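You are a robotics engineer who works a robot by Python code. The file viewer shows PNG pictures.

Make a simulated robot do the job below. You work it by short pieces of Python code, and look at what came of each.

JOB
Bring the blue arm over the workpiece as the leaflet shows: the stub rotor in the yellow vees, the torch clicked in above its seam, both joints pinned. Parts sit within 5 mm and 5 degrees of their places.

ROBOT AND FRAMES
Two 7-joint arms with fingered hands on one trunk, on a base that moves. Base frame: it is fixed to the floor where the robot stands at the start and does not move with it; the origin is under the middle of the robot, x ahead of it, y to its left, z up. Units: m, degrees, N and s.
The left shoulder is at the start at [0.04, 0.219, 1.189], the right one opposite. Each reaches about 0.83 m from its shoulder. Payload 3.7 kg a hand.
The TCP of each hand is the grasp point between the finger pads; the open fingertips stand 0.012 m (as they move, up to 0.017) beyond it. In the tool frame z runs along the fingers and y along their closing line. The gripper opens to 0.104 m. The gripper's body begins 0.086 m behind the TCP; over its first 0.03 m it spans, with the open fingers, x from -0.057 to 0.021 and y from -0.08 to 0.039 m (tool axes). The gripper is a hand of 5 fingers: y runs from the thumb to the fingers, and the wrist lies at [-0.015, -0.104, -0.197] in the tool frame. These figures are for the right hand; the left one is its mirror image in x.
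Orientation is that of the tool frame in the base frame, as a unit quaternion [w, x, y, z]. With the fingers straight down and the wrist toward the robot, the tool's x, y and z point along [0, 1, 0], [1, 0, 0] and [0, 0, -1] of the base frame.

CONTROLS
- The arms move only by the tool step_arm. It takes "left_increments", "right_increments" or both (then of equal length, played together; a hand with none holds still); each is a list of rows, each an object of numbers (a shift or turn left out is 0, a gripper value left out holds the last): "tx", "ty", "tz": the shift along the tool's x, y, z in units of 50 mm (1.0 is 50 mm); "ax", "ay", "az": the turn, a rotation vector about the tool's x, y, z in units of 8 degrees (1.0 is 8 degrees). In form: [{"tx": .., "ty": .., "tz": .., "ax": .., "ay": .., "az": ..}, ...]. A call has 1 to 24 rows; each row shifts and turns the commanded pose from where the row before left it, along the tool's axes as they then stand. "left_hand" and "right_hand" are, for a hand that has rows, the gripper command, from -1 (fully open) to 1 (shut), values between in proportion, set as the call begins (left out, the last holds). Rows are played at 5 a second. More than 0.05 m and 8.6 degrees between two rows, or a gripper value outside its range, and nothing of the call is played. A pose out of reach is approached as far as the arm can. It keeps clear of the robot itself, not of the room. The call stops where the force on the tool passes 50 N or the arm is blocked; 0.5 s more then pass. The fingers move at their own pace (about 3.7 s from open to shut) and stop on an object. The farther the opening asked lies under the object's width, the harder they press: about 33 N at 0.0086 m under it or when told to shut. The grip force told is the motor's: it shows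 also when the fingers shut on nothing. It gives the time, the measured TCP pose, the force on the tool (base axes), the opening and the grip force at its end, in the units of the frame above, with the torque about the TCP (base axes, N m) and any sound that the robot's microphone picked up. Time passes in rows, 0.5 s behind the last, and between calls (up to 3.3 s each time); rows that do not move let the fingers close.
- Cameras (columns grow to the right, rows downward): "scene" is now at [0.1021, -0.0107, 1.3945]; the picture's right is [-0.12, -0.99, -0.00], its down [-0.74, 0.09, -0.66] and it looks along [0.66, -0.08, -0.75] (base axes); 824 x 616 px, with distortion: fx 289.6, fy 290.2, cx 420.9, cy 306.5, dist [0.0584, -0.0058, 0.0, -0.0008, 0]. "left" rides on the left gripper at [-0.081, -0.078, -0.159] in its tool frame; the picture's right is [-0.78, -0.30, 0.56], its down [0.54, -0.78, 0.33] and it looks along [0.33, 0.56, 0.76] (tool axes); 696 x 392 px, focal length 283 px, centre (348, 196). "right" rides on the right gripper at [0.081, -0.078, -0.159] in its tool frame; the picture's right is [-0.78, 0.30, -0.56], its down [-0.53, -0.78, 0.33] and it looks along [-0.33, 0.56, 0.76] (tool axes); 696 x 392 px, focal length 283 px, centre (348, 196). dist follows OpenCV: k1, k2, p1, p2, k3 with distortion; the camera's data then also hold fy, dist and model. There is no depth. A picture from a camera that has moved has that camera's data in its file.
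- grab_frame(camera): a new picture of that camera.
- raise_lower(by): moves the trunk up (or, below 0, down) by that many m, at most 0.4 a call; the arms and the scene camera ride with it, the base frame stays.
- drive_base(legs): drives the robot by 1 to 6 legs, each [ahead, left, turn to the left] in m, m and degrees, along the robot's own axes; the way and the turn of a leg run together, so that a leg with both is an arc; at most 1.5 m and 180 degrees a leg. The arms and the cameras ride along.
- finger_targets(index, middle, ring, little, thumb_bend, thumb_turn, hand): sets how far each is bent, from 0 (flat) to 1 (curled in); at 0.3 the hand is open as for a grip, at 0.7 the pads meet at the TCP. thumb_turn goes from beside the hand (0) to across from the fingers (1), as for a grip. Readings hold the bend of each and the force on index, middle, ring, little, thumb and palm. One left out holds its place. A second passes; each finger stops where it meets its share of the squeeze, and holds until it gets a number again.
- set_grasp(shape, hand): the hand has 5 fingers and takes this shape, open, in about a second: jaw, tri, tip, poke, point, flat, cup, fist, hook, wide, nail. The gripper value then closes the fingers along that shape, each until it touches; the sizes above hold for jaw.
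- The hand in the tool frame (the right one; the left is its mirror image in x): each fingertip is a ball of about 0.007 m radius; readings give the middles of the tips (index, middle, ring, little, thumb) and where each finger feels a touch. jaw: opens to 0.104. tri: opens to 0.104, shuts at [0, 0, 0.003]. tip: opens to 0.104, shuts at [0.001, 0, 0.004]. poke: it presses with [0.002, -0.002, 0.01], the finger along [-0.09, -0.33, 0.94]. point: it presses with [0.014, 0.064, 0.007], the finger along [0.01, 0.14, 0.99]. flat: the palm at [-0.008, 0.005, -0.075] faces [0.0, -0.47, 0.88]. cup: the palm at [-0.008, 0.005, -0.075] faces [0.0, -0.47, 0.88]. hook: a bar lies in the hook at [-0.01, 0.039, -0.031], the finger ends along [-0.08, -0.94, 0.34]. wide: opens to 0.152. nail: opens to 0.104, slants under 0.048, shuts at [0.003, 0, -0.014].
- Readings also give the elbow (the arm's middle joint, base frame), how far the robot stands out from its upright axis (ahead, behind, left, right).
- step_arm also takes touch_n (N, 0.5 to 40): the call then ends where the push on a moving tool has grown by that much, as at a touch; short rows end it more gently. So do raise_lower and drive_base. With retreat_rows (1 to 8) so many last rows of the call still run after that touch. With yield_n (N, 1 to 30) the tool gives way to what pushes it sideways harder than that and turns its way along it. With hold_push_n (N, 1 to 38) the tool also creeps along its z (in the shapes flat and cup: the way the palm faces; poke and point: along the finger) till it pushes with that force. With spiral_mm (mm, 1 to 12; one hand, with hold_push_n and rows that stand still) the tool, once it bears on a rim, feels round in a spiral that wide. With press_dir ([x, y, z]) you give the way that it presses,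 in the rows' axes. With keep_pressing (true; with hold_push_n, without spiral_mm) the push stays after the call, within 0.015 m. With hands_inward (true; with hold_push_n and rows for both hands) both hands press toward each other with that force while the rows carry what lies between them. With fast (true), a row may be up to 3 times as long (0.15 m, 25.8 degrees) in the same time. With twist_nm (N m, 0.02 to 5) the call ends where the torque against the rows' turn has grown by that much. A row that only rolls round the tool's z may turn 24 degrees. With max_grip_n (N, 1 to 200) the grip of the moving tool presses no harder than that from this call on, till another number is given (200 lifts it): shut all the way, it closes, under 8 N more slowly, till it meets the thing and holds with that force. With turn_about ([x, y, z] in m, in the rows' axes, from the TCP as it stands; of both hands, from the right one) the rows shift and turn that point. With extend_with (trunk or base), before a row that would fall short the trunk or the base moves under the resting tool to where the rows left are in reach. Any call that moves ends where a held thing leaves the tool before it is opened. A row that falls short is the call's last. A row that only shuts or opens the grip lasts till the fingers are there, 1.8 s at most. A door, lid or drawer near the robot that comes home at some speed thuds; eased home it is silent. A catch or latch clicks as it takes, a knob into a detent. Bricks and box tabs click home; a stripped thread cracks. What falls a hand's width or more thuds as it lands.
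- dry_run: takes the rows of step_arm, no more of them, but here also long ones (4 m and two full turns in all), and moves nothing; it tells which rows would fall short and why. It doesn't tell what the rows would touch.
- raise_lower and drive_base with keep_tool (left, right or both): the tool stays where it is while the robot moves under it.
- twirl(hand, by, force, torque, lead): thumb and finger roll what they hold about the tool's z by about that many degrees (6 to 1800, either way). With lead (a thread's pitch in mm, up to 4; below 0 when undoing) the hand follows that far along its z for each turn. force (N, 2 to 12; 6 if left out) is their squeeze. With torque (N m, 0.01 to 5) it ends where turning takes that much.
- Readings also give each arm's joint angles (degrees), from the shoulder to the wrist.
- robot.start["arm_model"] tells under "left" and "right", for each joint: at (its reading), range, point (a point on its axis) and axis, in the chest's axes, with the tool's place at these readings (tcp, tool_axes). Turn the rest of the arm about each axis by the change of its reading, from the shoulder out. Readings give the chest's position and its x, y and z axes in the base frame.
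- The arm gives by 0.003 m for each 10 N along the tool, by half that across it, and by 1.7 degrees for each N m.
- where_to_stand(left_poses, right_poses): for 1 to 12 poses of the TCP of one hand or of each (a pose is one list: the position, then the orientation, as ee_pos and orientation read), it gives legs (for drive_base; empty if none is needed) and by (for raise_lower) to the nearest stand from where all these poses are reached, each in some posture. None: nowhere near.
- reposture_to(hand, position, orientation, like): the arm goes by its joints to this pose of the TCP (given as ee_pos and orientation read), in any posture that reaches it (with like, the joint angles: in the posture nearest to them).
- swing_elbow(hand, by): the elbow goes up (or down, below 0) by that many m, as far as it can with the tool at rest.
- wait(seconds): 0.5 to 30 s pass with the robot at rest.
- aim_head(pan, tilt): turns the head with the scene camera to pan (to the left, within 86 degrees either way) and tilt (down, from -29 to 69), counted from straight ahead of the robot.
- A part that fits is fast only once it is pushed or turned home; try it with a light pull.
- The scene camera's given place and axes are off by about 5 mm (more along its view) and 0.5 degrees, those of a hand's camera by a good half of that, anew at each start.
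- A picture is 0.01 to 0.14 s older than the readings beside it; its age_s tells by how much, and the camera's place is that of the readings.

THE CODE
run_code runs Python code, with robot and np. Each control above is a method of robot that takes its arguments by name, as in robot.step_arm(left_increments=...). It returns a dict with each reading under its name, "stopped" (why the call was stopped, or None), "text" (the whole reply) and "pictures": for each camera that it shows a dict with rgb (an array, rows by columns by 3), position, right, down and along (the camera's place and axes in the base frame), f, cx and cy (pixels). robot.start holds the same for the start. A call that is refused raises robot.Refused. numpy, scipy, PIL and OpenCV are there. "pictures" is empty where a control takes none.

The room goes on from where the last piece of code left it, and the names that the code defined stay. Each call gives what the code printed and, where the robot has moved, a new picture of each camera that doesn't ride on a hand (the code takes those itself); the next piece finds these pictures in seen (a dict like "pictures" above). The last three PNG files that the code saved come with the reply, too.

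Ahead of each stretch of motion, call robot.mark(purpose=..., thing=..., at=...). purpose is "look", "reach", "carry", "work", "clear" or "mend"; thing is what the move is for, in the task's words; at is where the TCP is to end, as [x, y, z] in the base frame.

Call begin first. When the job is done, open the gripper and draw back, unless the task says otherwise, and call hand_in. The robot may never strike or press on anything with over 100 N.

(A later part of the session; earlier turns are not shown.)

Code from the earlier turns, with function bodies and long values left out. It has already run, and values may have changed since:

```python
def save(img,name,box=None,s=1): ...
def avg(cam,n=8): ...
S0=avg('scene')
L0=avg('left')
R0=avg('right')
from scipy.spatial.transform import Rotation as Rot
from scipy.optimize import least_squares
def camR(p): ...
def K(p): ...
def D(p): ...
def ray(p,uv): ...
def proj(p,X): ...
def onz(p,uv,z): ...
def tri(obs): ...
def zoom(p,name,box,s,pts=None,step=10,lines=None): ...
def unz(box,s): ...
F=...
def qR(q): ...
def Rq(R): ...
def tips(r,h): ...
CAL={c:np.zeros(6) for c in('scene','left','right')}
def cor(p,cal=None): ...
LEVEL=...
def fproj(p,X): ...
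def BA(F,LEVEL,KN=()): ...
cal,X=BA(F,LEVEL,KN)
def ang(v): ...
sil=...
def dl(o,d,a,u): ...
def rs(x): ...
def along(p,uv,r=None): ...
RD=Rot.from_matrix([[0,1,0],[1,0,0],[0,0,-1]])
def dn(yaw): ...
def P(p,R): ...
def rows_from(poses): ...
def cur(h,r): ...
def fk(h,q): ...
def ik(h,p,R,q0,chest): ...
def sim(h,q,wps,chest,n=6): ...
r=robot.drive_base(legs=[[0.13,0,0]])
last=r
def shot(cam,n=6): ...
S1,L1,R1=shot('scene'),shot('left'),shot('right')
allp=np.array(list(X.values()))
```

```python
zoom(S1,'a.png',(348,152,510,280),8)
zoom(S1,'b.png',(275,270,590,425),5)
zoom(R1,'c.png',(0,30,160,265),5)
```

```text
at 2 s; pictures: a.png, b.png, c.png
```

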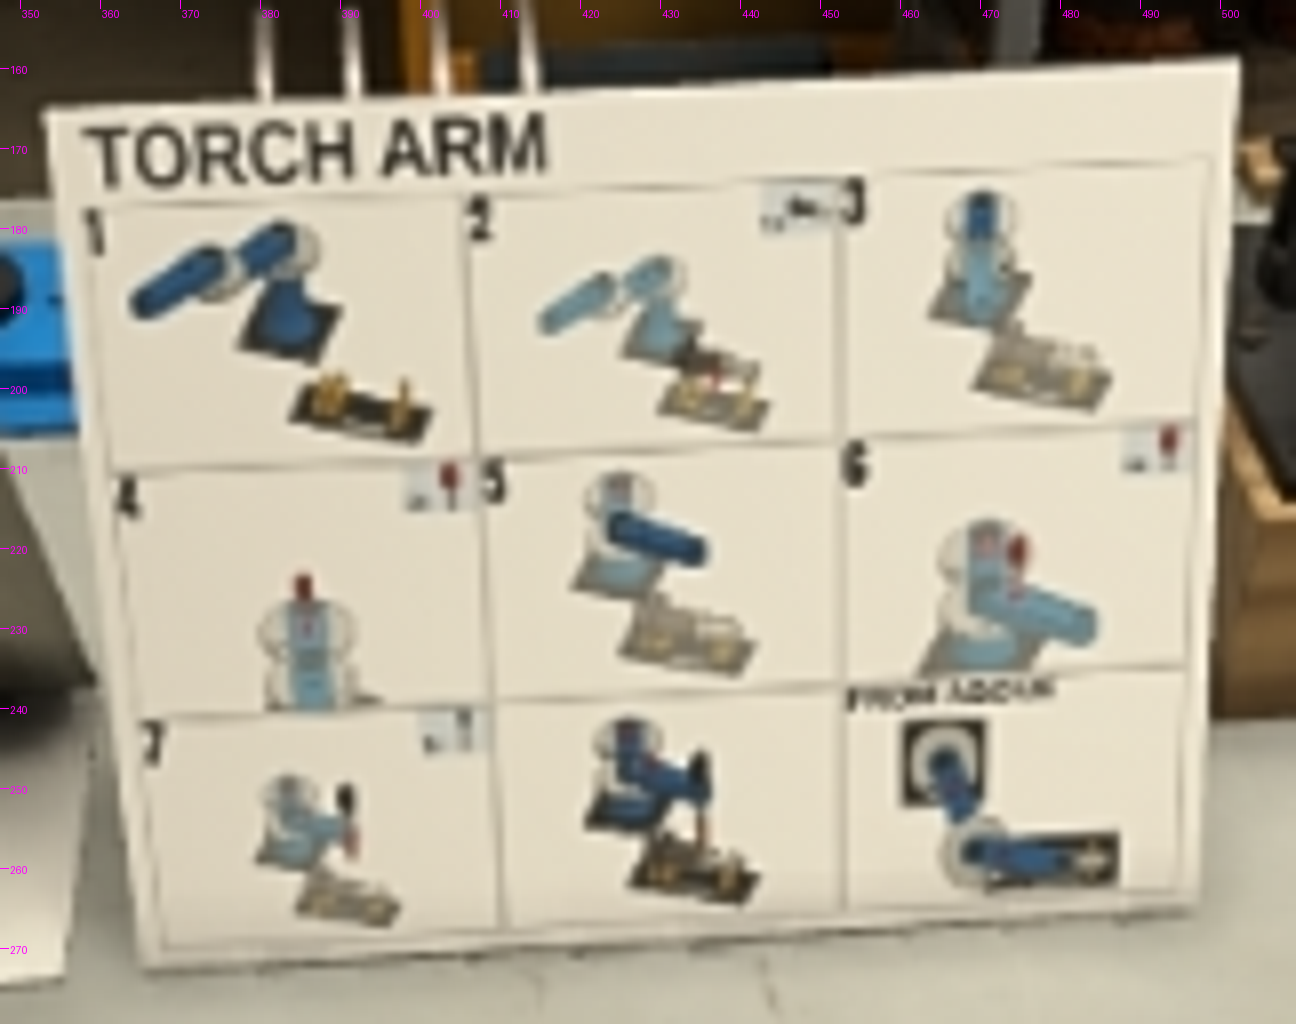

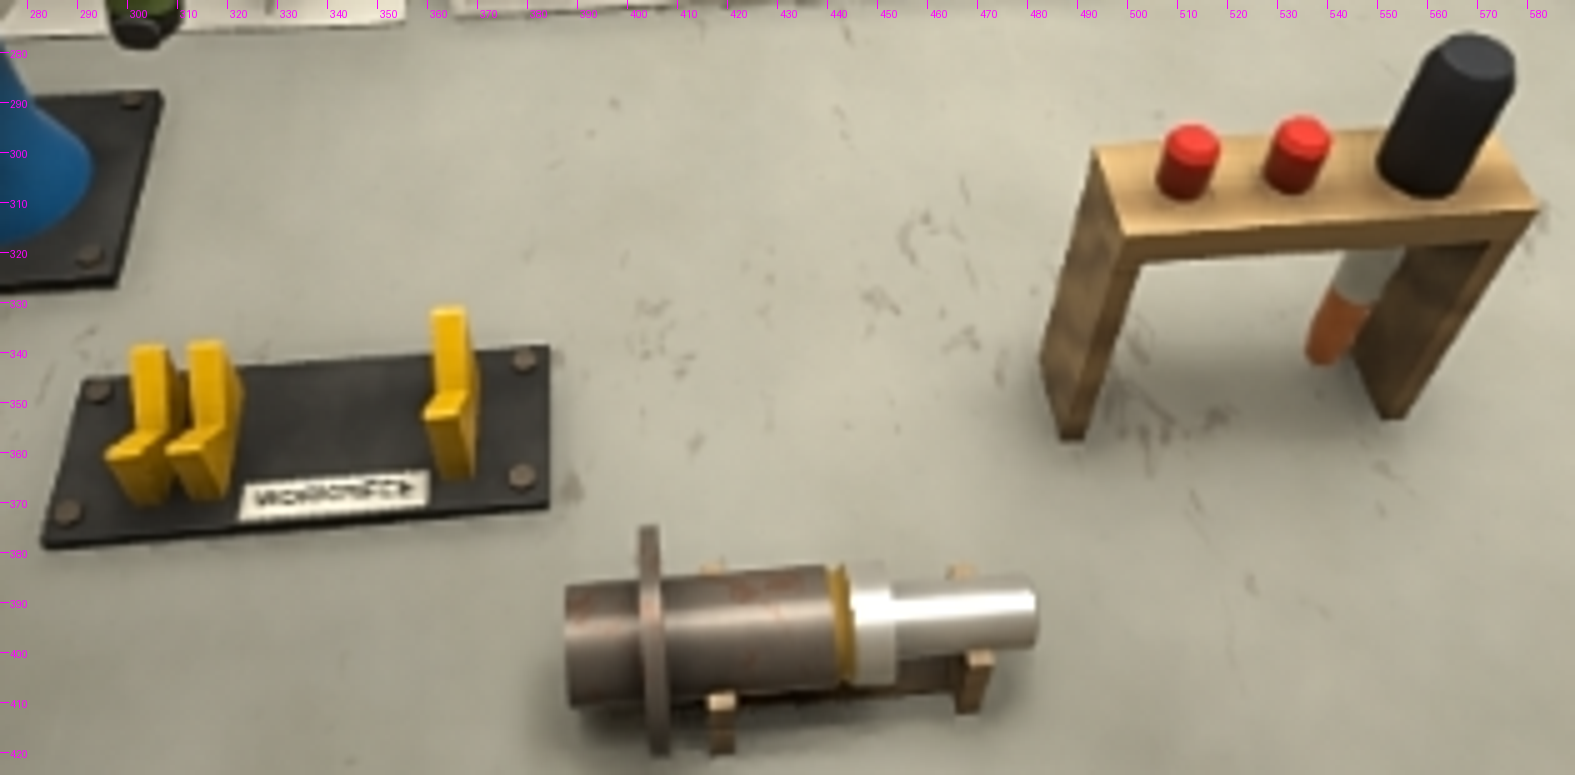

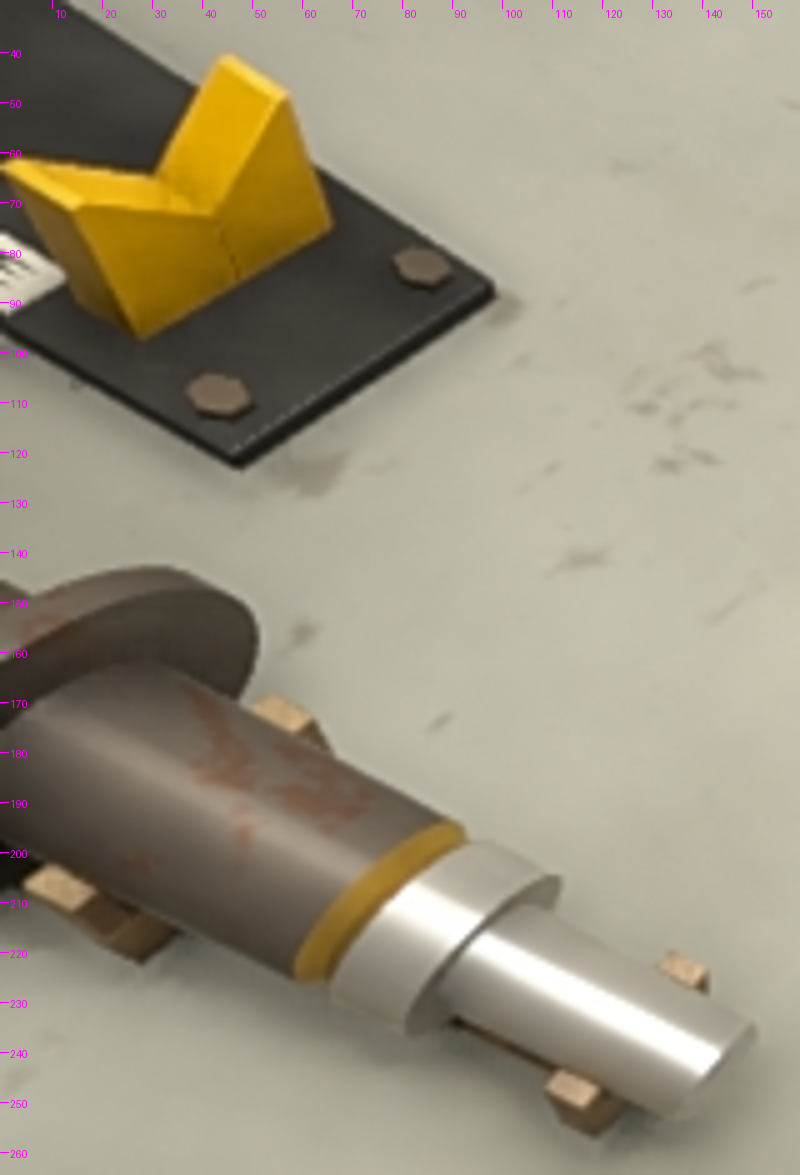

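```python
def add(p,box,s,**kw):
    u=unz(box,s)
    for k,v in kw.items(): F.setdefault(k,[]).append((p,u(*v)))
add(S1,(30,240),5,cap1=(1072,66),h1=(987,132),cap2=(657,223),h2=(524,315),sock=(147,551),d1b=(1113,184),d1c=(1160,166),d2b=(734,363),d2c=(808,325),pb_nl=(1080,419),pb_nr=(1315,405),pb_fr=(1357,249))
add(S0,(85,225),9,cap2=(954,150),h2=(766,272),sock=(250,568),d2b=(1072,367),d2c=(1181,317))
add(S0,(210,205),11,cap1=(534,177),h1=(380,295),d1b=(616,410),d1c=(706,379))
add(L1,(270,180),6,d1b=(178,290),d1c=(210,235),pb_nr=(522,359),pb_fr=(444,120),bolt_fl=(643,547),bolt_nl=(706,733),bolt_fr=(1186,276),bolt_nr=(1298,470),v1_far_l=(658,508),v1_far_r=(696,489),v2_far_l=(726,473),v2_far_r=(767,453),v1_near_l=(717,687),v1_near_r=(765,668),v2_near_l=(790,656),v2_near_r=(836,637),v3_far_l=(1031,304),v3_far_r=(1078,280),v3_near_l=(1123,491),v3_near_r=(1177,467))
add(R1,(205,115),7,pin1=(496,360),pin2=(695,500),torch=(1023,601),rk_fl=(381,240),rk_nl=(243,426),rk_in=(270,496),rk_foot_nl=(77,673),rk_foot_nl2=(120,699),rk_foot_nr=(649,1011),rk_foot_nr2=(614,992),leaf_br=(918,101))
add(S1,(275,270),5,bolt_fl=(97,391),bolt_nl=(66,513),bolt_fr=(524,359),bolt_nr=(522,477),v1_far_l=(130,347),v1_far_r=(164,345),v2_far_l=(189,343),v2_far_r=(223,341),v1_near_l=(105,455),v1_near_r=(140,452),v2_near_l=(167,450),v2_near_r=(201,447),v3_far_l=(431,309),v3_far_r=(464,307),v3_near_l=(424,414),v3_near_r=(459,412),cr1=(722,701),cr2=(980,658),pin1=(1193,141),pin2=(1304,134),torch=(1477,57),rk_fl=(1093,147),rk_nl=(1123,237),rk_in=(1141,264),rk_foot_nl=(1060,441),rk_foot_nl2=(1084,440),rk_foot_nr=(1406,418),rk_foot_nr2=(1382,420))
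add(R1,(0,30),5,bolt_fr=(422,266),bolt_nr=(219,394),v3_far_l=(227,56),v3_far_r=(288,95),v3_near_l=(0,167),v3_near_r=(73,210),cr1=(60,886),cr2=(572,1088),cr1f=(283,714),cr2f=(682,968))
add(S1,(348,152),8,leaf_tl=(43,108),leaf_bl=(142,969),leaf_br=(1197,911),leaf_g1=(491,703),leaf_g3=(843,683),leaf_g4=(1185,665),leaf_g2=(843,907))
LEVEL+= [['d1b','d1c'],['d2b','d2c'],['h2','sock']];LEVEL[0].append('pb_fr')
import inspect,time
t0=time.time()
cal,X=BA(F,LEVEL);CAL.update(cal);print(time.time()-t0)
for c in cal: print(c,cal[c][:3]*1000,np.degrees(cal[c][3:]))
for k in X: print(k,X[k])
print(robot.dry_run(right_increments=rows_from([cur('right',last),(np.array((.486,-.055,.95)),dn(-2)),(np.array((.486,-.055,.83)),dn(-2)),(np.array((.625,.156,.85)),dn(-2))]))['text'])
print(robot.dry_run(left_increments=rows_from([cur('left',last),(np.array((.678,.411,1.1)),dn(58)),(np.array((.678,.411,1.0)),dn(58)),(np.array((.66,.277,1.0)),dn(80)),(np.array((.66,.277,1.0)),dn(108))]))['text'])
```

```text
rms 0.6142668148155546
2.999356985092163
scene [ 2.9342  0.1114 -2.2604] [ 0.1667 -0.1757  0.2137]
left [ 0.5041 -0.0233  3.2842] [ 0.0255 -0.3821 -0.2257]
right [ 0.6316 -0.078  -2.6203] [-0.1558 -0.0949  0.1756]
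bolt_nr [0.5906 0.0467 0.8002]
bolt_fr [0.6562 0.0443 0.8002]
bolt_nl [0.5978 0.2513 0.8001]
bolt_fl [0.6633 0.249  0.8001]
v3_far_l [0.6532 0.0816 0.8509]
v3_far_r [0.6527 0.0673 0.8511]
v3_near_l [0.595  0.0839 0.8511]
v3_near_r [0.5944 0.0689 0.851 ]
v1_far_l [0.6579 0.221  0.8395]
v1_far_r [0.657  0.2061 0.8395]
v2_far_l [0.657  0.1946 0.8395]
v2_far_r [0.6561 0.1797 0.8395]
v1_near_l [0.5995 0.2234 0.8398]
v1_near_r [0.5983 0.2079 0.8398]
v2_near_l [0.5981 0.1973 0.8398]
v2_near_r [0.5971 0.1822 0.8399]
cr1 [ 0.4599 -0.0326  0.8361]
cr2 [ 0.4647 -0.1369  0.8363]
cr1f [ 0.5143 -0.0349  0.8361]
cr2f [ 0.5014 -0.1382  0.8363]
spot [0.5887 0.0241 0.7879]
pin1 [ 0.6072 -0.2411  0.9723]
pin2 [ 0.6057 -0.2854  0.972 ]
torch [ 0.6019 -0.3393  1.0108]
rk_fl [ 0.6336 -0.2129  0.9453]
rk_nl [ 0.5842 -0.2108  0.9451]
rk_foot_nl [ 0.5855 -0.211   0.7881]
rk_foot_nl2 [ 0.5851 -0.2225  0.788 ]
rk_in [ 0.5845 -0.2221  0.9251]
rk_foot_nr [ 0.5791 -0.379   0.788 ]
rk_foot_nr2 [ 0.5793 -0.3677  0.788 ]
leaf_br [ 0.9165 -0.3356  0.7866]
leaf_tl [1.0838 0.0795 1.048 ]
leaf_bl [0.9332 0.0844 0.7865]
leaf_g1 [ 0.9656 -0.06    0.8755]
leaf_g2 [ 0.9198 -0.1922  0.7997]
leaf_g3 [ 0.9591 -0.1928  0.8756]
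leaf_g4 [ 0.9547 -0.3251  0.8755]
pb_nl [0.756  0.384  0.8002]
pb_nr [0.7511 0.2681 0.8001]
cap1 [0.8029 0.3199 0.9843]
h1 [0.7658 0.3458 0.9796]
cap2 [0.6734 0.4071 1.0205]
h2 [0.6344 0.4322 1.0174]
sock [0.5465 0.486  1.0174]
d1b [0.763  0.3081 0.9481]
d1c [0.7739 0.2906 0.948 ]
d2b [0.633  0.386  0.9873]
d2c [0.6495 0.3681 0.9873]
pb_fr [0.8663 0.2649 0.8002]
right hand would fall short: row 1, 2, 3 (row 1: joint 4 at its end (1 is at the shoulder); short by 0.208 m and 1.0 degrees; another posture of the arm reaches the last pose; with extend_with the robot looks for a place from which the rows are in reach)
right fingertips at the last pose, as now bent (base frame): [[0.683, 0.16, 0.848], [0.683, 0.143, 0.847], [0.683, 0.126, 0.851], [0.68, 0.112, 0.87], [0.566, 0.159, 0.849]]
every row is in reach
left fingertips at the last pose, as now bent (base frame): [[0.646, 0.334, 0.998], [0.63, 0.33, 0.997], [0.613, 0.325, 1.001], [0.6, 0.318, 1.019], [0.677, 0.221, 0.999]]
at 2 s; pictures: scene
```

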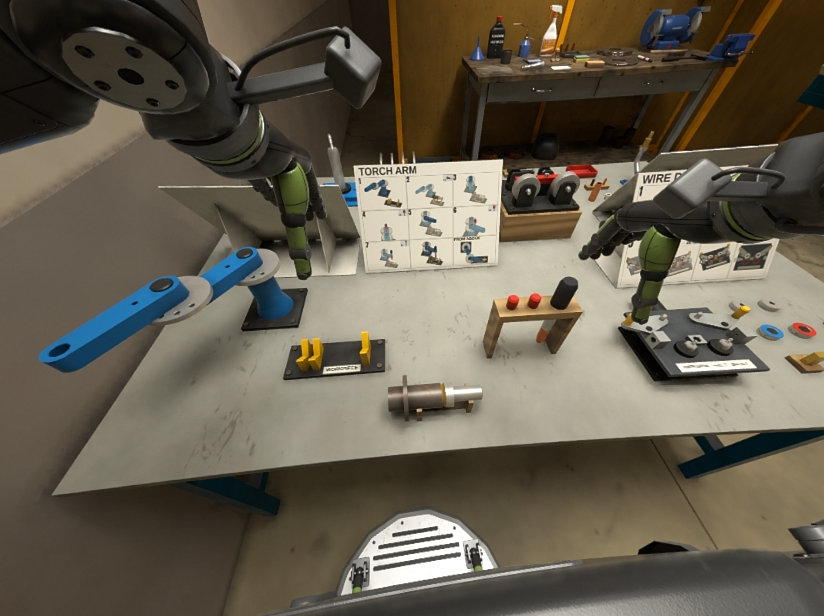

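```python
from scipy.spatial.transform import Slerp
from scipy.ndimage import gaussian_filter1d
def path(start,wps,v=.035,w=7.,n=None,blend=.015,ease=True):
    ps=[np.array(start[0],float)]+[np.array(p,float) for p,R in wps];Rs=[start[1]]+[R for p,R in wps]
    seg=[max(np.linalg.norm(b-a)/v,np.degrees((A.inv()*B).magnitude())/w,1e-6) for a,b,A,B in zip(ps[:-1],ps[1:],Rs[:-1],Rs[1:])]
    s=np.r_[0,np.cumsum(seg)];T=s[-1]
    g=np.linspace(0,T,600);PP=np.array([np.interp(g,s,np.array(ps)[:,i]) for i in range(3)]).T
    if len(wps)>1 and blend>0:
        ext=np.r_[2*PP[0]-PP[:0:-1],PP,2*PP[-1]-PP[-2::-1]]
        PP=gaussian_filter1d(ext,min(blend/v/T*600,140),axis=0)[599:1199]
    if n is None: n=int(np.ceil(T+(1.2 if ease and T>1.5 else 0)))
    wt=np.ones(n)
    if ease and n>=3: wt[0]=.5;wt[-1]=.4
    t=np.clip(np.r_[0,np.cumsum(wt)]/wt.sum()*T,0,T)
    sl=Slerp(s,Rot.concatenate(Rs))
    return [(np.array([np.interp(x,g,PP[:,i]) for i in range(3)]),sl(x)) for x in t]
def brief(r,hs=('left','right')):
    print('t',r['time_s'],'stopped:',r['stopped'])
    for h in hs:
        R=qR(r[h+'_orientation']);e=(R*RD.inv()).as_euler('zyx',degrees=True)
        print(h,r[h+'_ee_pos'],'ypr',np.round(e,1),'F',r[h+'_wrist_force'],'T',r[h+'_wrist_torque'],'gap',r[h+'_finger_gap'],'grip',r[h+'_grasp_force'],r[h+'_finger forces'],'\n   q',r[h+'_joint angles'],'elbow',r[h+'_elbow'])
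    ex_=[l for l in r['text'].split('\n') if l.split(':')[0] not in robot.start]
    if ex_: print('  ',ex_)
def go(left=None,right=None,v=.035,w=7.,n=None,blend=.015,ease=True,pad=0,dry=False,quiet=False,frm=None,**kw):
    global last
    tg={h:x for h,x in(('left',left),('right',right)) if x is not None}
    st={h:(frm or {}).get(h) or cur(h,last) for h in tg}
    if n is None: n=max(len(path(st[h],x,v,w,None,blend,ease))-1 for h,x in tg.items())
    a={h+'_increments':rows_from(path(st[h],x,v,w,n,blend,ease))+[{'tx':0.}]*pad for h,x in tg.items()}
    if dry: print(n,robot.dry_run(**a)['text']);return
    last=robot.step_arm(**a,**kw)
    if not quiet: brief(last,list(tg))
    return last
def uv(a): return np.array([np.cos(np.radians(a)),np.sin(np.radians(a)),0])
Z=np.array([0,0,1.])
g=X['cap2']+.015*uv(148);g[2]=1.004
robot.mark(purpose='reach',thing='blue arm',at=list(map(float,g)))
go(left=[(g+.09*Z,dn(58))],v=.04)
ch=np.array(last['chest position'])
qa=np.array(last['right_joint angles'])
qb,e,el=ik('right',np.array((.486,-.055,.94)),dn(-2.3),np.array([97,27,-106,133,-129,89,-66.]),ch);print(qb,e)
for t in np.linspace(0,1,11):
    p,R,pts=fk('right',qa+(qb-qa)*t);print(np.round(p+ch,3),np.round((R*RD.inv()).as_euler('zyx',degrees=True)),np.round(pts[3]+ch,3),np.round(pts[5]+ch,3))
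L2=shot('left');zoom(cor(L2),'b.png',(0,0,696,392),2,pts=[X[k] for k in('cap1','h1','cap2','h2','d1b','d1c','d2b','d2c','pb_nr','pb_fr')],step=50)
```

```text
t 5.4 stopped: None
left [0.6581, 0.4131, 1.0944] ypr [58.1 -0.2 -0.1] F [0.6, -0.2, -0.8] T [-0.01, -0.02, -0.02] gap 0.1036 grip 0.1 [0.0, 0.1, 0.1, 0.1, 0.1, 0.1] 
   q [103.8, 59.5, -89.7, 94.0, 60.1, -101.0, 85.8] elbow [0.3422, 0.4814, 1.2323]
   ["left joints allow a turn about the tool's z of: [150.0, -80.0]"]
[  95.6762   25.4967 -107.8681  136.2826 -131.2415   91.7896  -62.9234] 0.0016430908310417717
[ 0.485 -0.291  1.128] [-0. -0.  0.] [ 0.186 -0.522  1.282] [ 0.38  -0.306  1.325]
[ 0.487 -0.302  1.1  ] [-8.  1.  8.] [ 0.181 -0.532  1.237] [ 0.385 -0.33   1.297]
[ 0.491 -0.292  1.07 ] [-14.   2.  16.] [ 0.19  -0.535  1.192] [ 0.394 -0.337  1.266]
[ 0.497 -0.265  1.042] [-18.   4.  22.] [ 0.213 -0.531  1.153] [ 0.407 -0.327  1.237]
[ 0.501 -0.225  1.019] [-19.   7.  27.] [ 0.247 -0.519  1.123] [ 0.421 -0.3    1.213]
[ 0.502 -0.177  1.002] [-18.   9.  28.] [ 0.288 -0.501  1.106] [ 0.432 -0.261  1.197]
[ 0.498 -0.13   0.989] [-16.  11.  27.] [ 0.333 -0.476  1.102] [ 0.435 -0.214  1.186]
[ 0.49  -0.089  0.977] [-13.  12.  23.] [ 0.377 -0.447  1.112] [ 0.43  -0.166  1.178]
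[ 0.482 -0.061  0.964] [-9. 11. 17.] [ 0.415 -0.413  1.136] [ 0.416 -0.121  1.169]
[ 0.479 -0.049  0.95 ] [-5.  7.  9.] [ 0.445 -0.376  1.17 ] [ 0.398 -0.087  1.156]
[ 0.486 -0.055  0.94 ] [-2.  0. -0.] [ 0.464 -0.337  1.213] [ 0.381 -0.066  1.137]
at 5 s; pictures: scene, b.png
```

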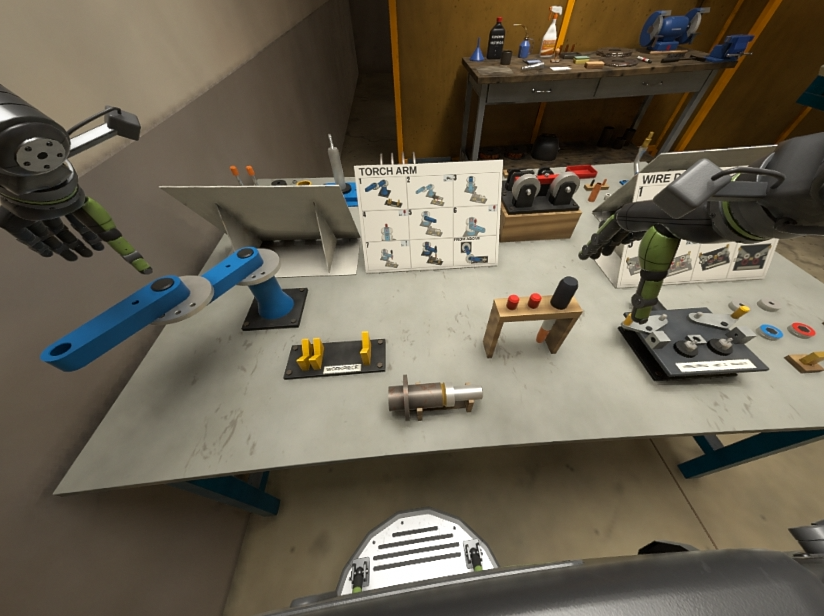

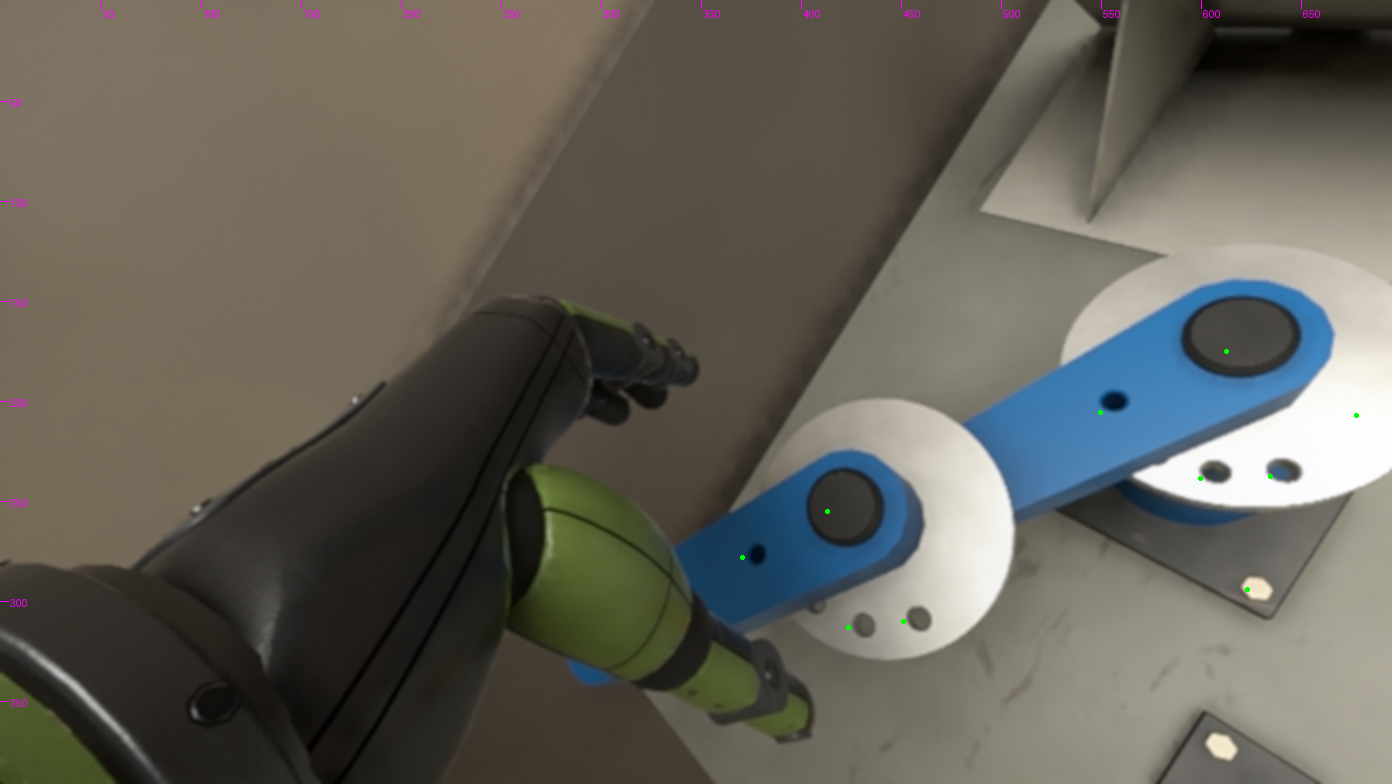

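```python
robot.mark(purpose='reach',thing='stub rotor',at=[0.486,-0.056,0.833])
pg=np.array((.482,-.056,.955))
qb,e,el=ik('right',pg,dn(-2.3),np.array([100,27,-108,133,-129,87,-64.]),ch)
last=robot.reposture_to(hand='right',position=list(map(float,pg)),orientation=list(map(float,Rq(dn(-2.3)))),like=list(map(float,qb)));brief(last)
R2=shot('right');zoom(cor(R2),'a.png',(0,0,696,392),2,pts=[X[k] for k in X if k[:2] in('cr','v1','v2','v3','bo','rk','pi')],step=50)
zoom(L2,'b.png',(350,120,696,392),4)
```

```text
t 10.4 stopped: None
left [0.6583, 0.4142, 1.0946] ypr [58.1 -0.2 -0.2] F [-0.2, 0.1, 0.5] T [-0.01, 0.0, -0.01] gap 0.1036 grip 0.0 [0.1, 0.0, 0.1, 0.1, 0.0, 0.0] 
   q [103.9, 59.6, -89.6, 94.2, 60.2, -101.2, 85.8] elbow [0.3443, 0.4863, 1.2295]
right [0.4817, -0.0559, 0.9545] ypr [-2.1 -0.   0.2] F [-0.4, -0.1, -1.1] T [-0.02, -0.01, -0.03] gap 0.1038 grip 0.0 [0.0, 0.0, 0.0, 0.0, 0.1, 0.0] 
   q [99.4, 25.4, -107.2, 138.2, -127.6, 91.6, -61.7] elbow [0.4625, -0.3401, 1.2323]
at 10 s; pictures: scene, a.png, b.png
```

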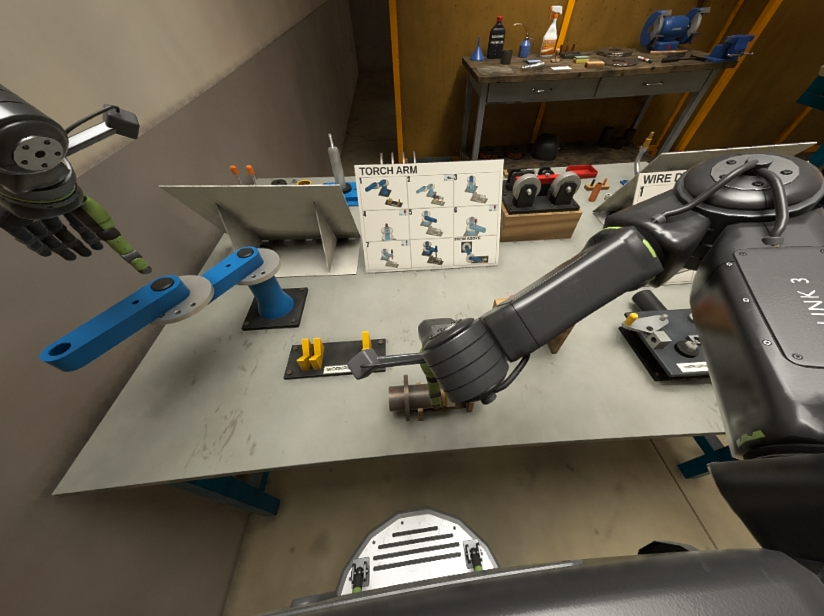

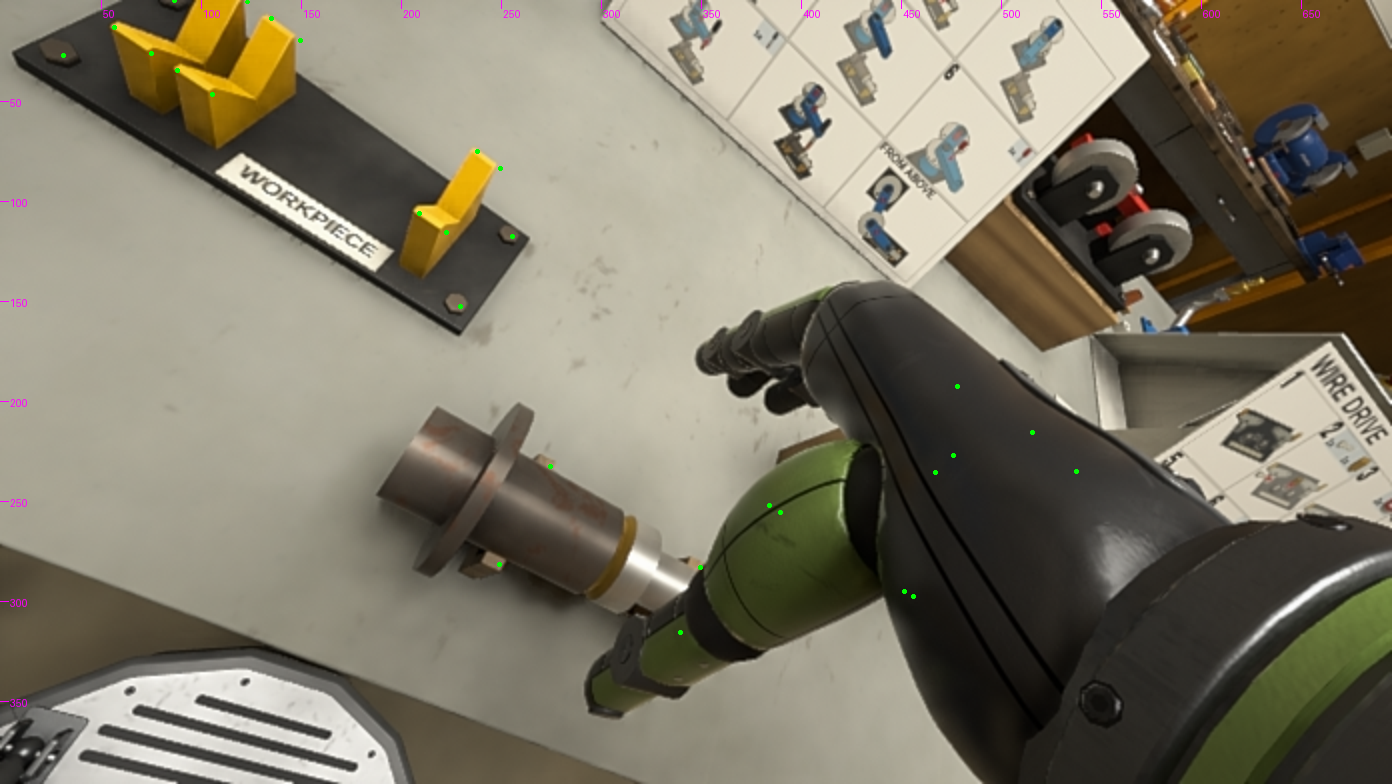

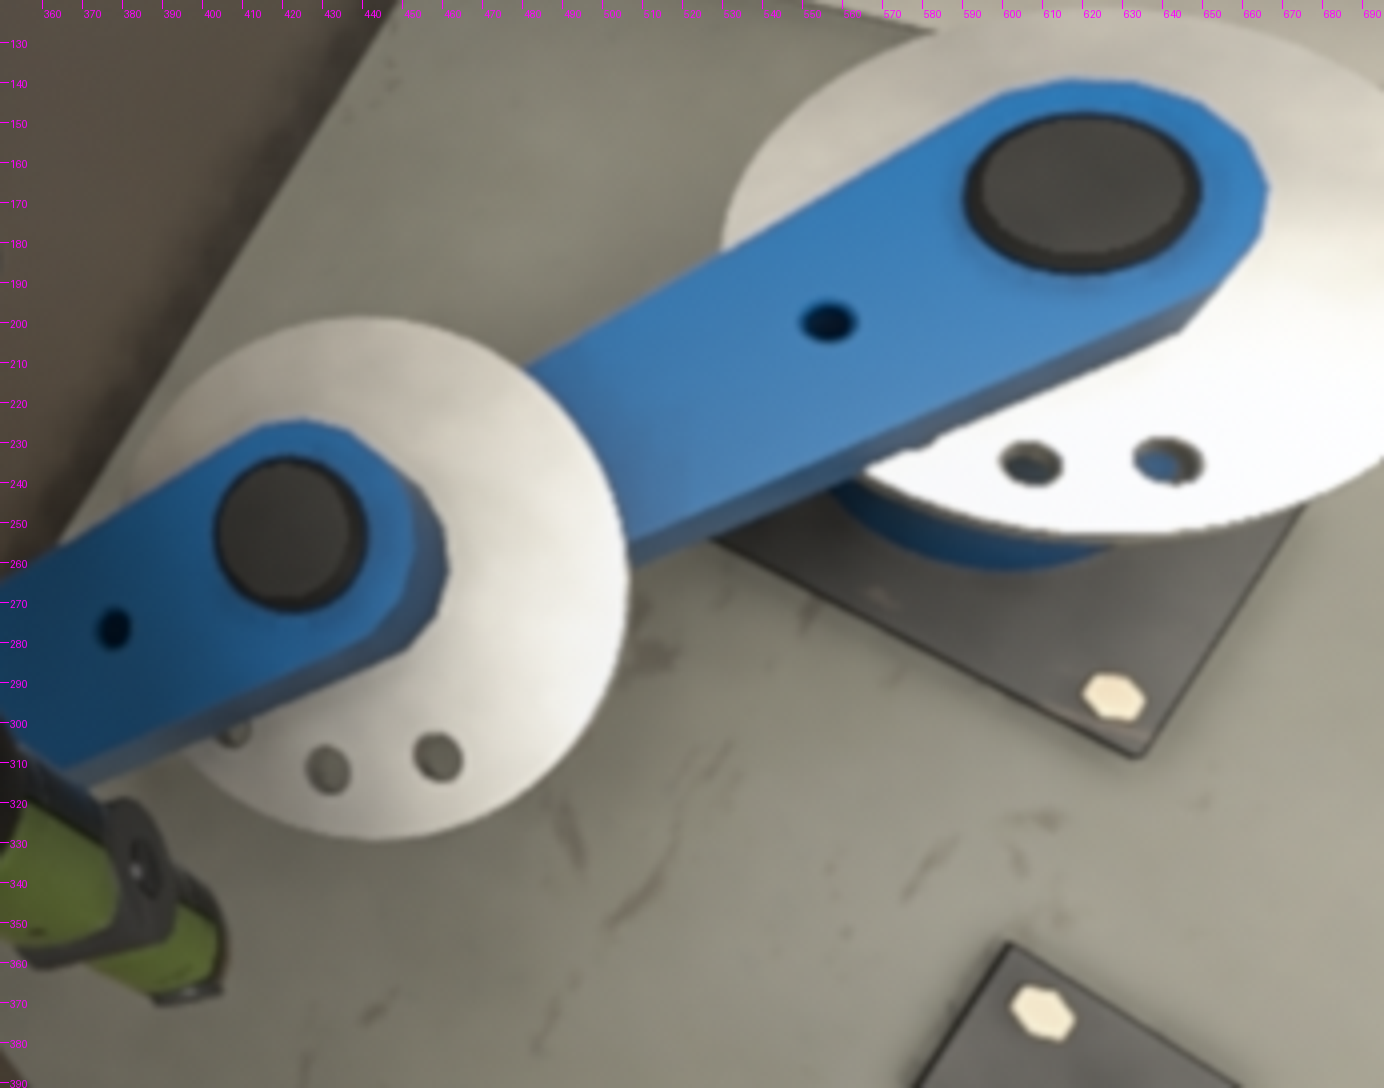

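```python
add(L2,(350,120),4,cap1=(1084,186),h1=(828,322),cap2=(287,531),h2=(114,628),d1b=(1031,464),d1c=(1168,461),d2b=(328,770),d2c=(438,757),pb_nr=(1114,697),bolt_fl=(1043,1012))
zoom(R2,'a.png',(0,0,280,175),5)
zoom(R2,'b.png',(180,190,360,320),7)
zoom(R2,'c.png',(295,0,580,150),5)
```

```text
at 10 s; pictures: a.png, b.png, c.png
```

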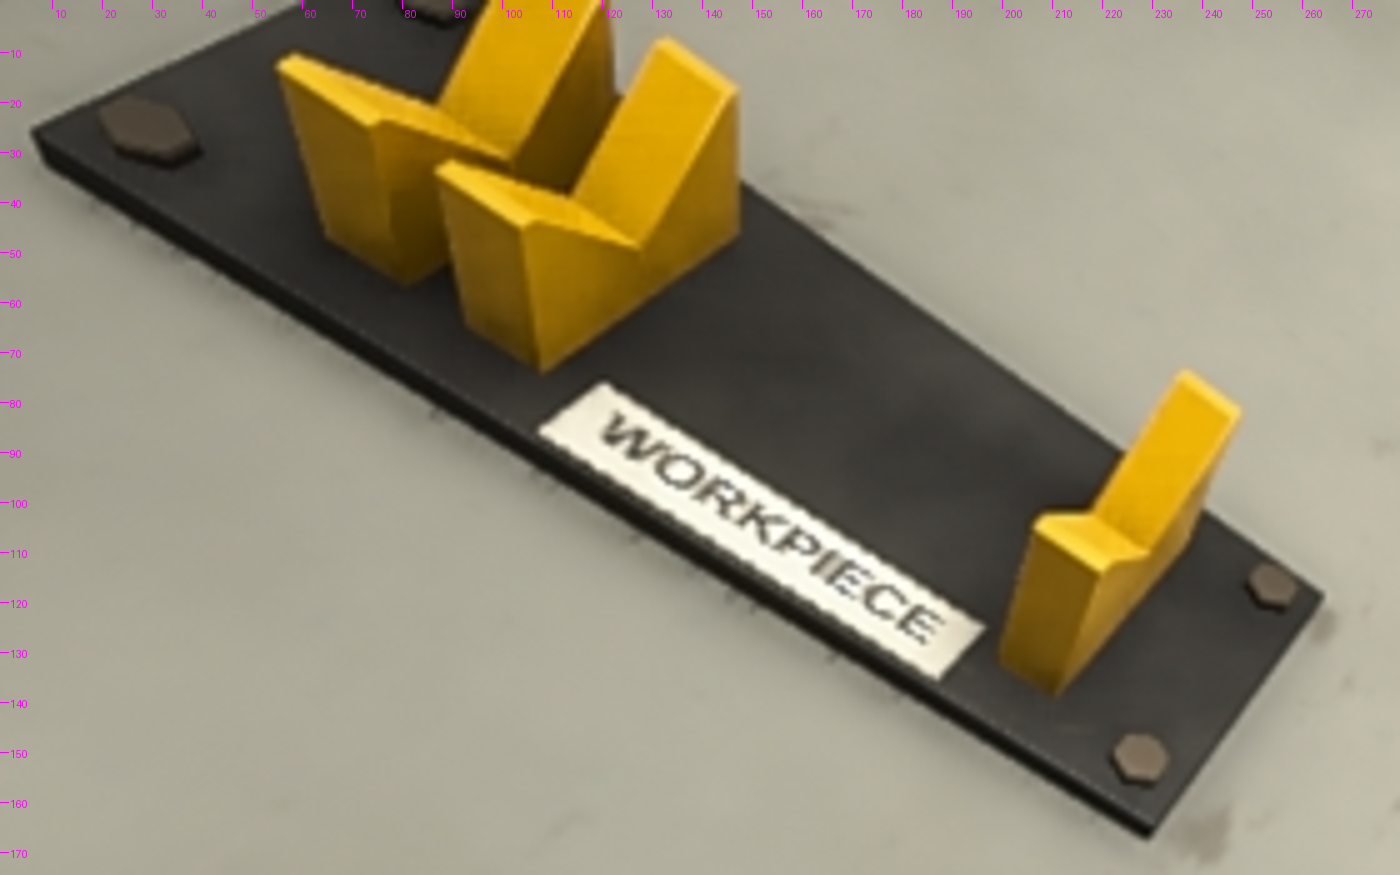

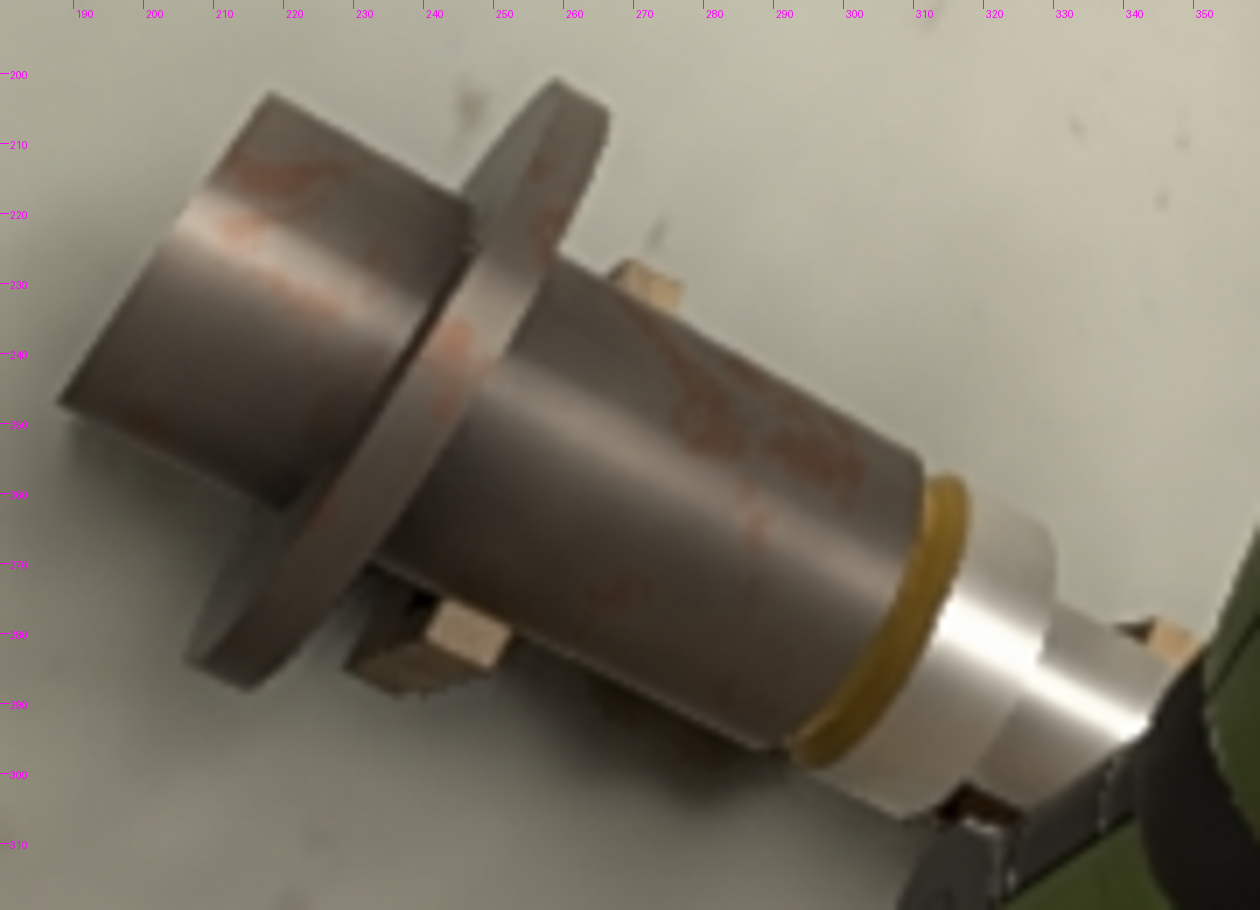

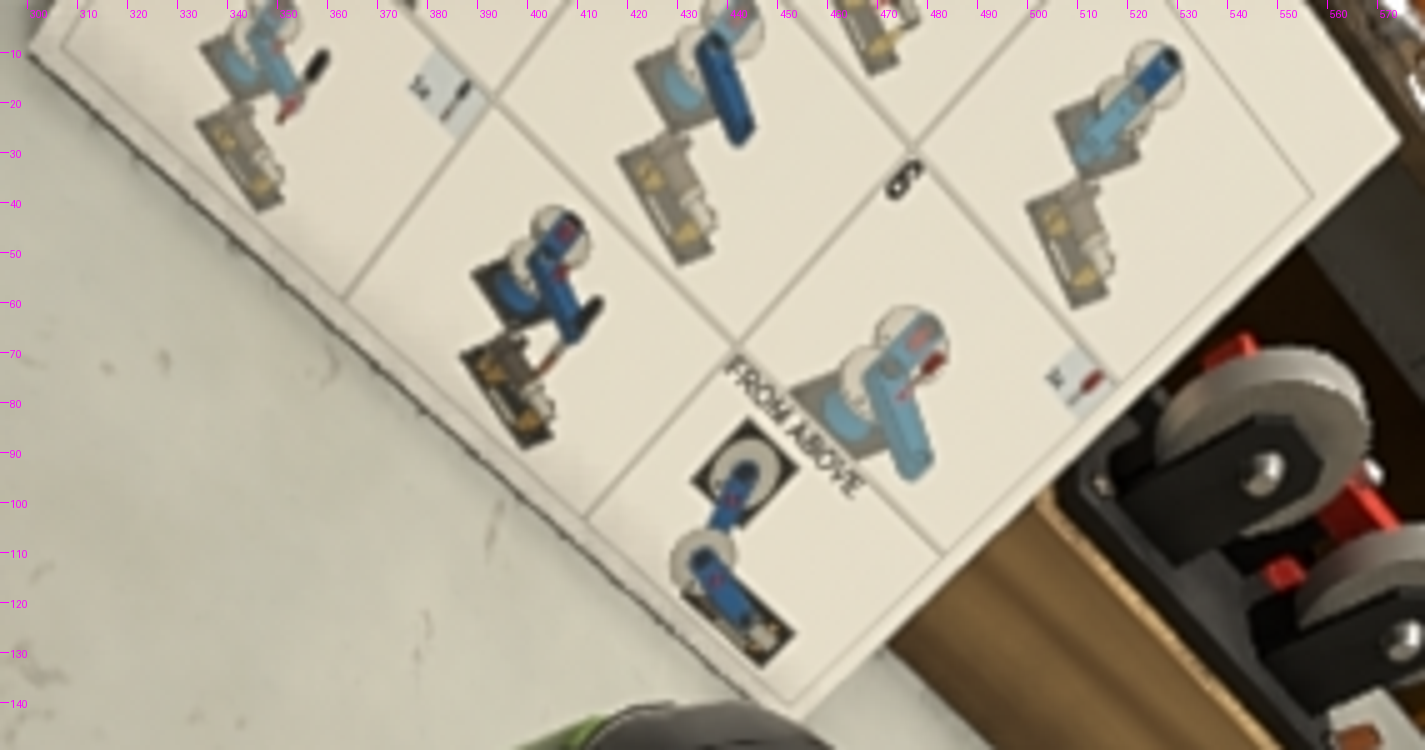

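```python
add(R2,(0,0),5,bolt_nl=(147,126),bolt_nr=(1141,757),bolt_fr=(1272,583),v1_near_l=(286,61),v1_near_r=(378,122),v2_near_l=(444,166),v2_near_r=(530,223),v2_far_l=(663,41),v2_far_r=(735,92),v3_near_l=(1038,520),v3_near_r=(1106,565),v3_far_l=(1184,373),v3_far_r=(1239,413))
add(R2,(180,190),7,cr1=(468,633),cr1f=(649,291))
add(R2,(295,0),5,leaf_bl=(27,52),leaf_g1=(494,102),leaf_g3=(738,345),leaf_g4=(946,555),leaf_g2=(585,517))
def BA(F,LEVEL,se=(.0008,.12),VERT=()):
    keys=[k for k in F if len(F[k])>1]; X0=np.array([tri([(cor(p),uv) for p,uv in F[k]])[0] for k in keys])
    pics={id(p):p for k in keys for p,uv in F[k]}; pid=list(pics)
    Ms={i:camR(p) for i,p in pics.items()}
    cams=['scene','left','right']
    sig=np.r_[[.004,.004,.006],[np.radians(.4)]*3,[.0022]*3,[np.radians(.25)]*3,[.0022]*3,[np.radians(.25)]*3]
    n=len(pid)
    def res(x):
        cal={c:x[6*i:6*i+6] for i,c in enumerate(cams)}
        e=x[18:18+6*n].reshape(n,6);X=dict(zip(keys,x[18+6*n:].reshape(-1,3)))
        cp={}
        for j,i in enumerate(pid):
            p=pics[i];c=cal[p['cam']]+e[j];q=dict(p);q['position']=p['position']+Ms[i]@c[:3];q['M']=Ms[i]@Rot.from_rotvec(c[3:]).as_matrix();cp[i]=q
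        r=[x[:18]/sig,(e/np.r_[[se[0]]*3,[np.radians(se[1])]*3]).ravel()]
        for k in keys:
            for p,uv_ in F[k]: r.append((fproj(cp[id(p)],X[k])-uv_)/.35)
        for L in LEVEL:
            z=np.array([X[k][2] for k in L]); r.append((z-z.mean())/.0005)
        return np.concatenate(r)
    s=least_squares(res,np.r_[np.concatenate([CAL[c] for c in cams]),np.zeros(6*n),X0.ravel()],loss='soft_l1',f_scale=2,x_scale=.001)
    print('rms',np.sqrt(np.mean(s.fun**2)))
    for j,i in enumerate(pid):
        e=s.x[18+6*j:24+6*j];print(pics[i]['cam'],np.round(e[:3]*1000,1),np.round(np.degrees(e[3:]),2))
    cal={c:s.x[6*i:6*i+6] for i,c in enumerate(cams)}
    for c in cal: print('CAL',c,np.round(cal[c][:3]*1000,1),np.round(np.degrees(cal[c][3:]),2))
    return cal,dict(zip(keys,s.x[18+6*n:].reshape(-1,3)))
cal,X=BA(F,LEVEL);CAL.update(cal)
for k in X: print(k,X[k])
Sc,Lc,Rc,S1c,R2c=map(cor,(S0,L0,R0,S1,R2))
sil=[({'scene':Sc,'left':Lc,'right':Rc}[p['cam']],uv_,k) for p,uv_,k in sil if k==0]
u=unz((180,190),7)
sil+=[(R2c,u(*q),0) for q in[(272,92),(440,189),(900,442),(60,404),(230,490),(760,748),(600,672)]]
u_=unz((275,270),5);sil+=[(S1c,u_(*q),0) for q in[(570,586),(810,566),(575,707),(880,685)]]
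s=least_squares(rs,[.486,.835,-.04,.022,.014]);print(s.x,np.degrees(s.x[2]),np.round(s.fun*1000,1))
ra=np.array([s.x[0],-.06,s.x[1]]);ru=np.array([-np.sin(s.x[2]),np.cos(s.x[2]),0]);RB=s.x[3]
print('flange',[along(R2c,u(*q)) for q in[(556,77),(609,110),(185,658),(248,692)]])
print('post',[(onz(R2c,u(*q),X['cr1'][2])-ra)@ru for q in[(426,636),(490,669),(635,258),(684,286)]])
```

```text
rms 0.7142236145155817
scene [-0.   0.1 -0.1] [0.01 0.   0.01]
left [0.2 0.2 0. ] [ 0.02 -0.07  0.04]
right [-0.3  0.1 -0.6] [-0.04 -0.04 -0.03]
left [ 0.5 -0.2  0.7] [ 0.01  0.05 -0.04]
scene [ 0.1 -0.1  0.1] [-0.   -0.    0.02]
right [ 0.  -0.6  0.3] [0.02 0.01 0.11]
right [0.6 0.4 0.3] [-0.05  0.01 -0.02]
left [-1.1 -0.2 -0.2] [-0.02 -0.01 -0.01]
CAL scene [ 1.2 -1.  -0.3] [0.08 0.02 0.33]
CAL left [-1.8 -2.   6.4] [ 0.08 -0.11 -0.07]
CAL right [ 1.9 -0.2  0. ] [-0.3  -0.08  0.26]
bolt_nr [0.5943 0.0464 0.7956]
bolt_fr [0.6604 0.0439 0.7955]
bolt_nl [0.6024 0.2522 0.7956]
bolt_fl [0.6688 0.2496 0.7951]
v3_far_l [0.6574 0.0812 0.8466]
v3_far_r [0.6569 0.067  0.8466]
v3_near_l [0.5993 0.0839 0.847 ]
v3_near_r [0.5987 0.0689 0.8468]
v1_far_l [0.6633 0.2215 0.8343]
v1_far_r [0.6623 0.2065 0.8343]
v2_far_l [0.6615 0.1953 0.8342]
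v2_far_r [0.6607 0.1805 0.8343]
v1_near_l [0.6051 0.2236 0.8343]
v1_near_r [0.6041 0.2083 0.8347]
v2_near_l [0.6039 0.1975 0.8345]
v2_near_r [0.603  0.1824 0.8347]
cr1 [ 0.4626 -0.033   0.8317]
cr2 [ 0.4673 -0.138   0.8319]
cr1f [ 0.5173 -0.0355  0.8315]
cr2f [ 0.5042 -0.1394  0.8318]
spot [0.5923 0.0236 0.7834]
pin1 [ 0.6108 -0.2434  0.9684]
pin2 [ 0.6091 -0.288   0.968 ]
torch [ 0.6052 -0.3423  1.0071]
rk_fl [ 0.6373 -0.215   0.9413]
rk_nl [ 0.5876 -0.2128  0.941 ]
rk_foot_nl [ 0.5883 -0.2129  0.7836]
rk_foot_nl2 [ 0.5878 -0.2245  0.7836]
rk_in [ 0.5878 -0.2242  0.921 ]
rk_foot_nr [ 0.5814 -0.3818  0.7836]
rk_foot_nr2 [ 0.5816 -0.3705  0.7836]
leaf_br [ 0.9196 -0.339   0.7827]
leaf_tl [1.092  0.0776 1.0433]
leaf_bl [0.9374 0.0825 0.7826]
leaf_g1 [ 0.9697 -0.0627  0.8712]
leaf_g2 [ 0.9233 -0.1949  0.7961]
leaf_g3 [ 0.964  -0.1958  0.8715]
leaf_g4 [ 0.9592 -0.3289  0.8714]
pb_nl [0.7616 0.3842 0.7956]
pb_nr [0.7555 0.2676 0.7957]
cap1 [0.8152 0.3225 0.9768]
h1 [0.7747 0.348  0.9735]
cap2 [0.6796 0.4083 1.0167]
h2 [0.6399 0.4332 1.014 ]
sock [0.552  0.4877 1.0139]
d1b [0.7696 0.3088 0.9433]
d1c [0.7799 0.2912 0.9433]
d2b [0.638  0.3863 0.984 ]
d2c [0.6545 0.3685 0.984 ]
pb_fr [0.8719 0.264  0.7955]
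[ 0.4883  0.8332 -0.043   0.0234  0.014 ] -2.46433712913498 [-0.9 -0.3 -0.7 -0.5  0.4 -0.1 -0.4 -0.3 -0.1 -0.2 -0.2  1.6  1.7 -1.1 -0.7 -0.3 -0.  -0.3  0.7  0.2  0.5  0.2  0.5 -0.9 -0.1  0.2  1. ]
flange [(np.float64(0.0565), np.float64(0.0444)), (np.float64(0.0479), np.float64(0.0442)), (np.float64(0.0563), np.float64(0.0441)), (np.float64(0.0474), np.float64(0.0446))]
post [np.float64(0.03154001745905633), np.float64(0.021841140274890734), np.float64(0.03093819580841598), np.float64(0.022377619554763896)]
at 10 s; pictures: none, as the robot has not moved
```

```python
gv=lambda gap: float(np.clip(1-gap/.052,-1,1))
gp=np.array([.4888,-.06,.827])+.005*ru
robot.mark(purpose='reach',thing='stub rotor',at=list(map(float,gp)))
go(right=[(gp+.05*Z,dn(-2.3)),(gp,dn(-2.3))],v=.025,right_hand=gv(.07))
print(last['right_fingertips'])
R3=shot('right');zoom(cor(R3),'a.png',(0,0,696,392),2,pts=tips(last,'right'),step=50)
```

```text
t 12.1 stopped: None
right [0.4886, -0.0549, 0.8247] ypr [-2.3  0.3  0. ] F [0.8, 0.2, 0.0] T [-0.01, -0.03, 0.0] gap 0.0707 grip 0.0 [0.0, 0.0, 0.0, 0.0, 0.0, 0.0] 
   q [83.6, 21.8, -121.6, 127.4, -150.2, 86.0, -57.2] elbow [0.4667, -0.3213, 1.1434]
   ["right joints allow a turn about the tool's z of: [280.0, -80.0]"]
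[[0.0064, 0.0416, 0.0043], [-0.0113, 0.0412, 0.004], [-0.0276, 0.0433, 0.0001], [-0.0417, 0.0436, -0.0134], [0.0005, -0.0434, 0.003]]
at 12 s; pictures: scene, a.png
```

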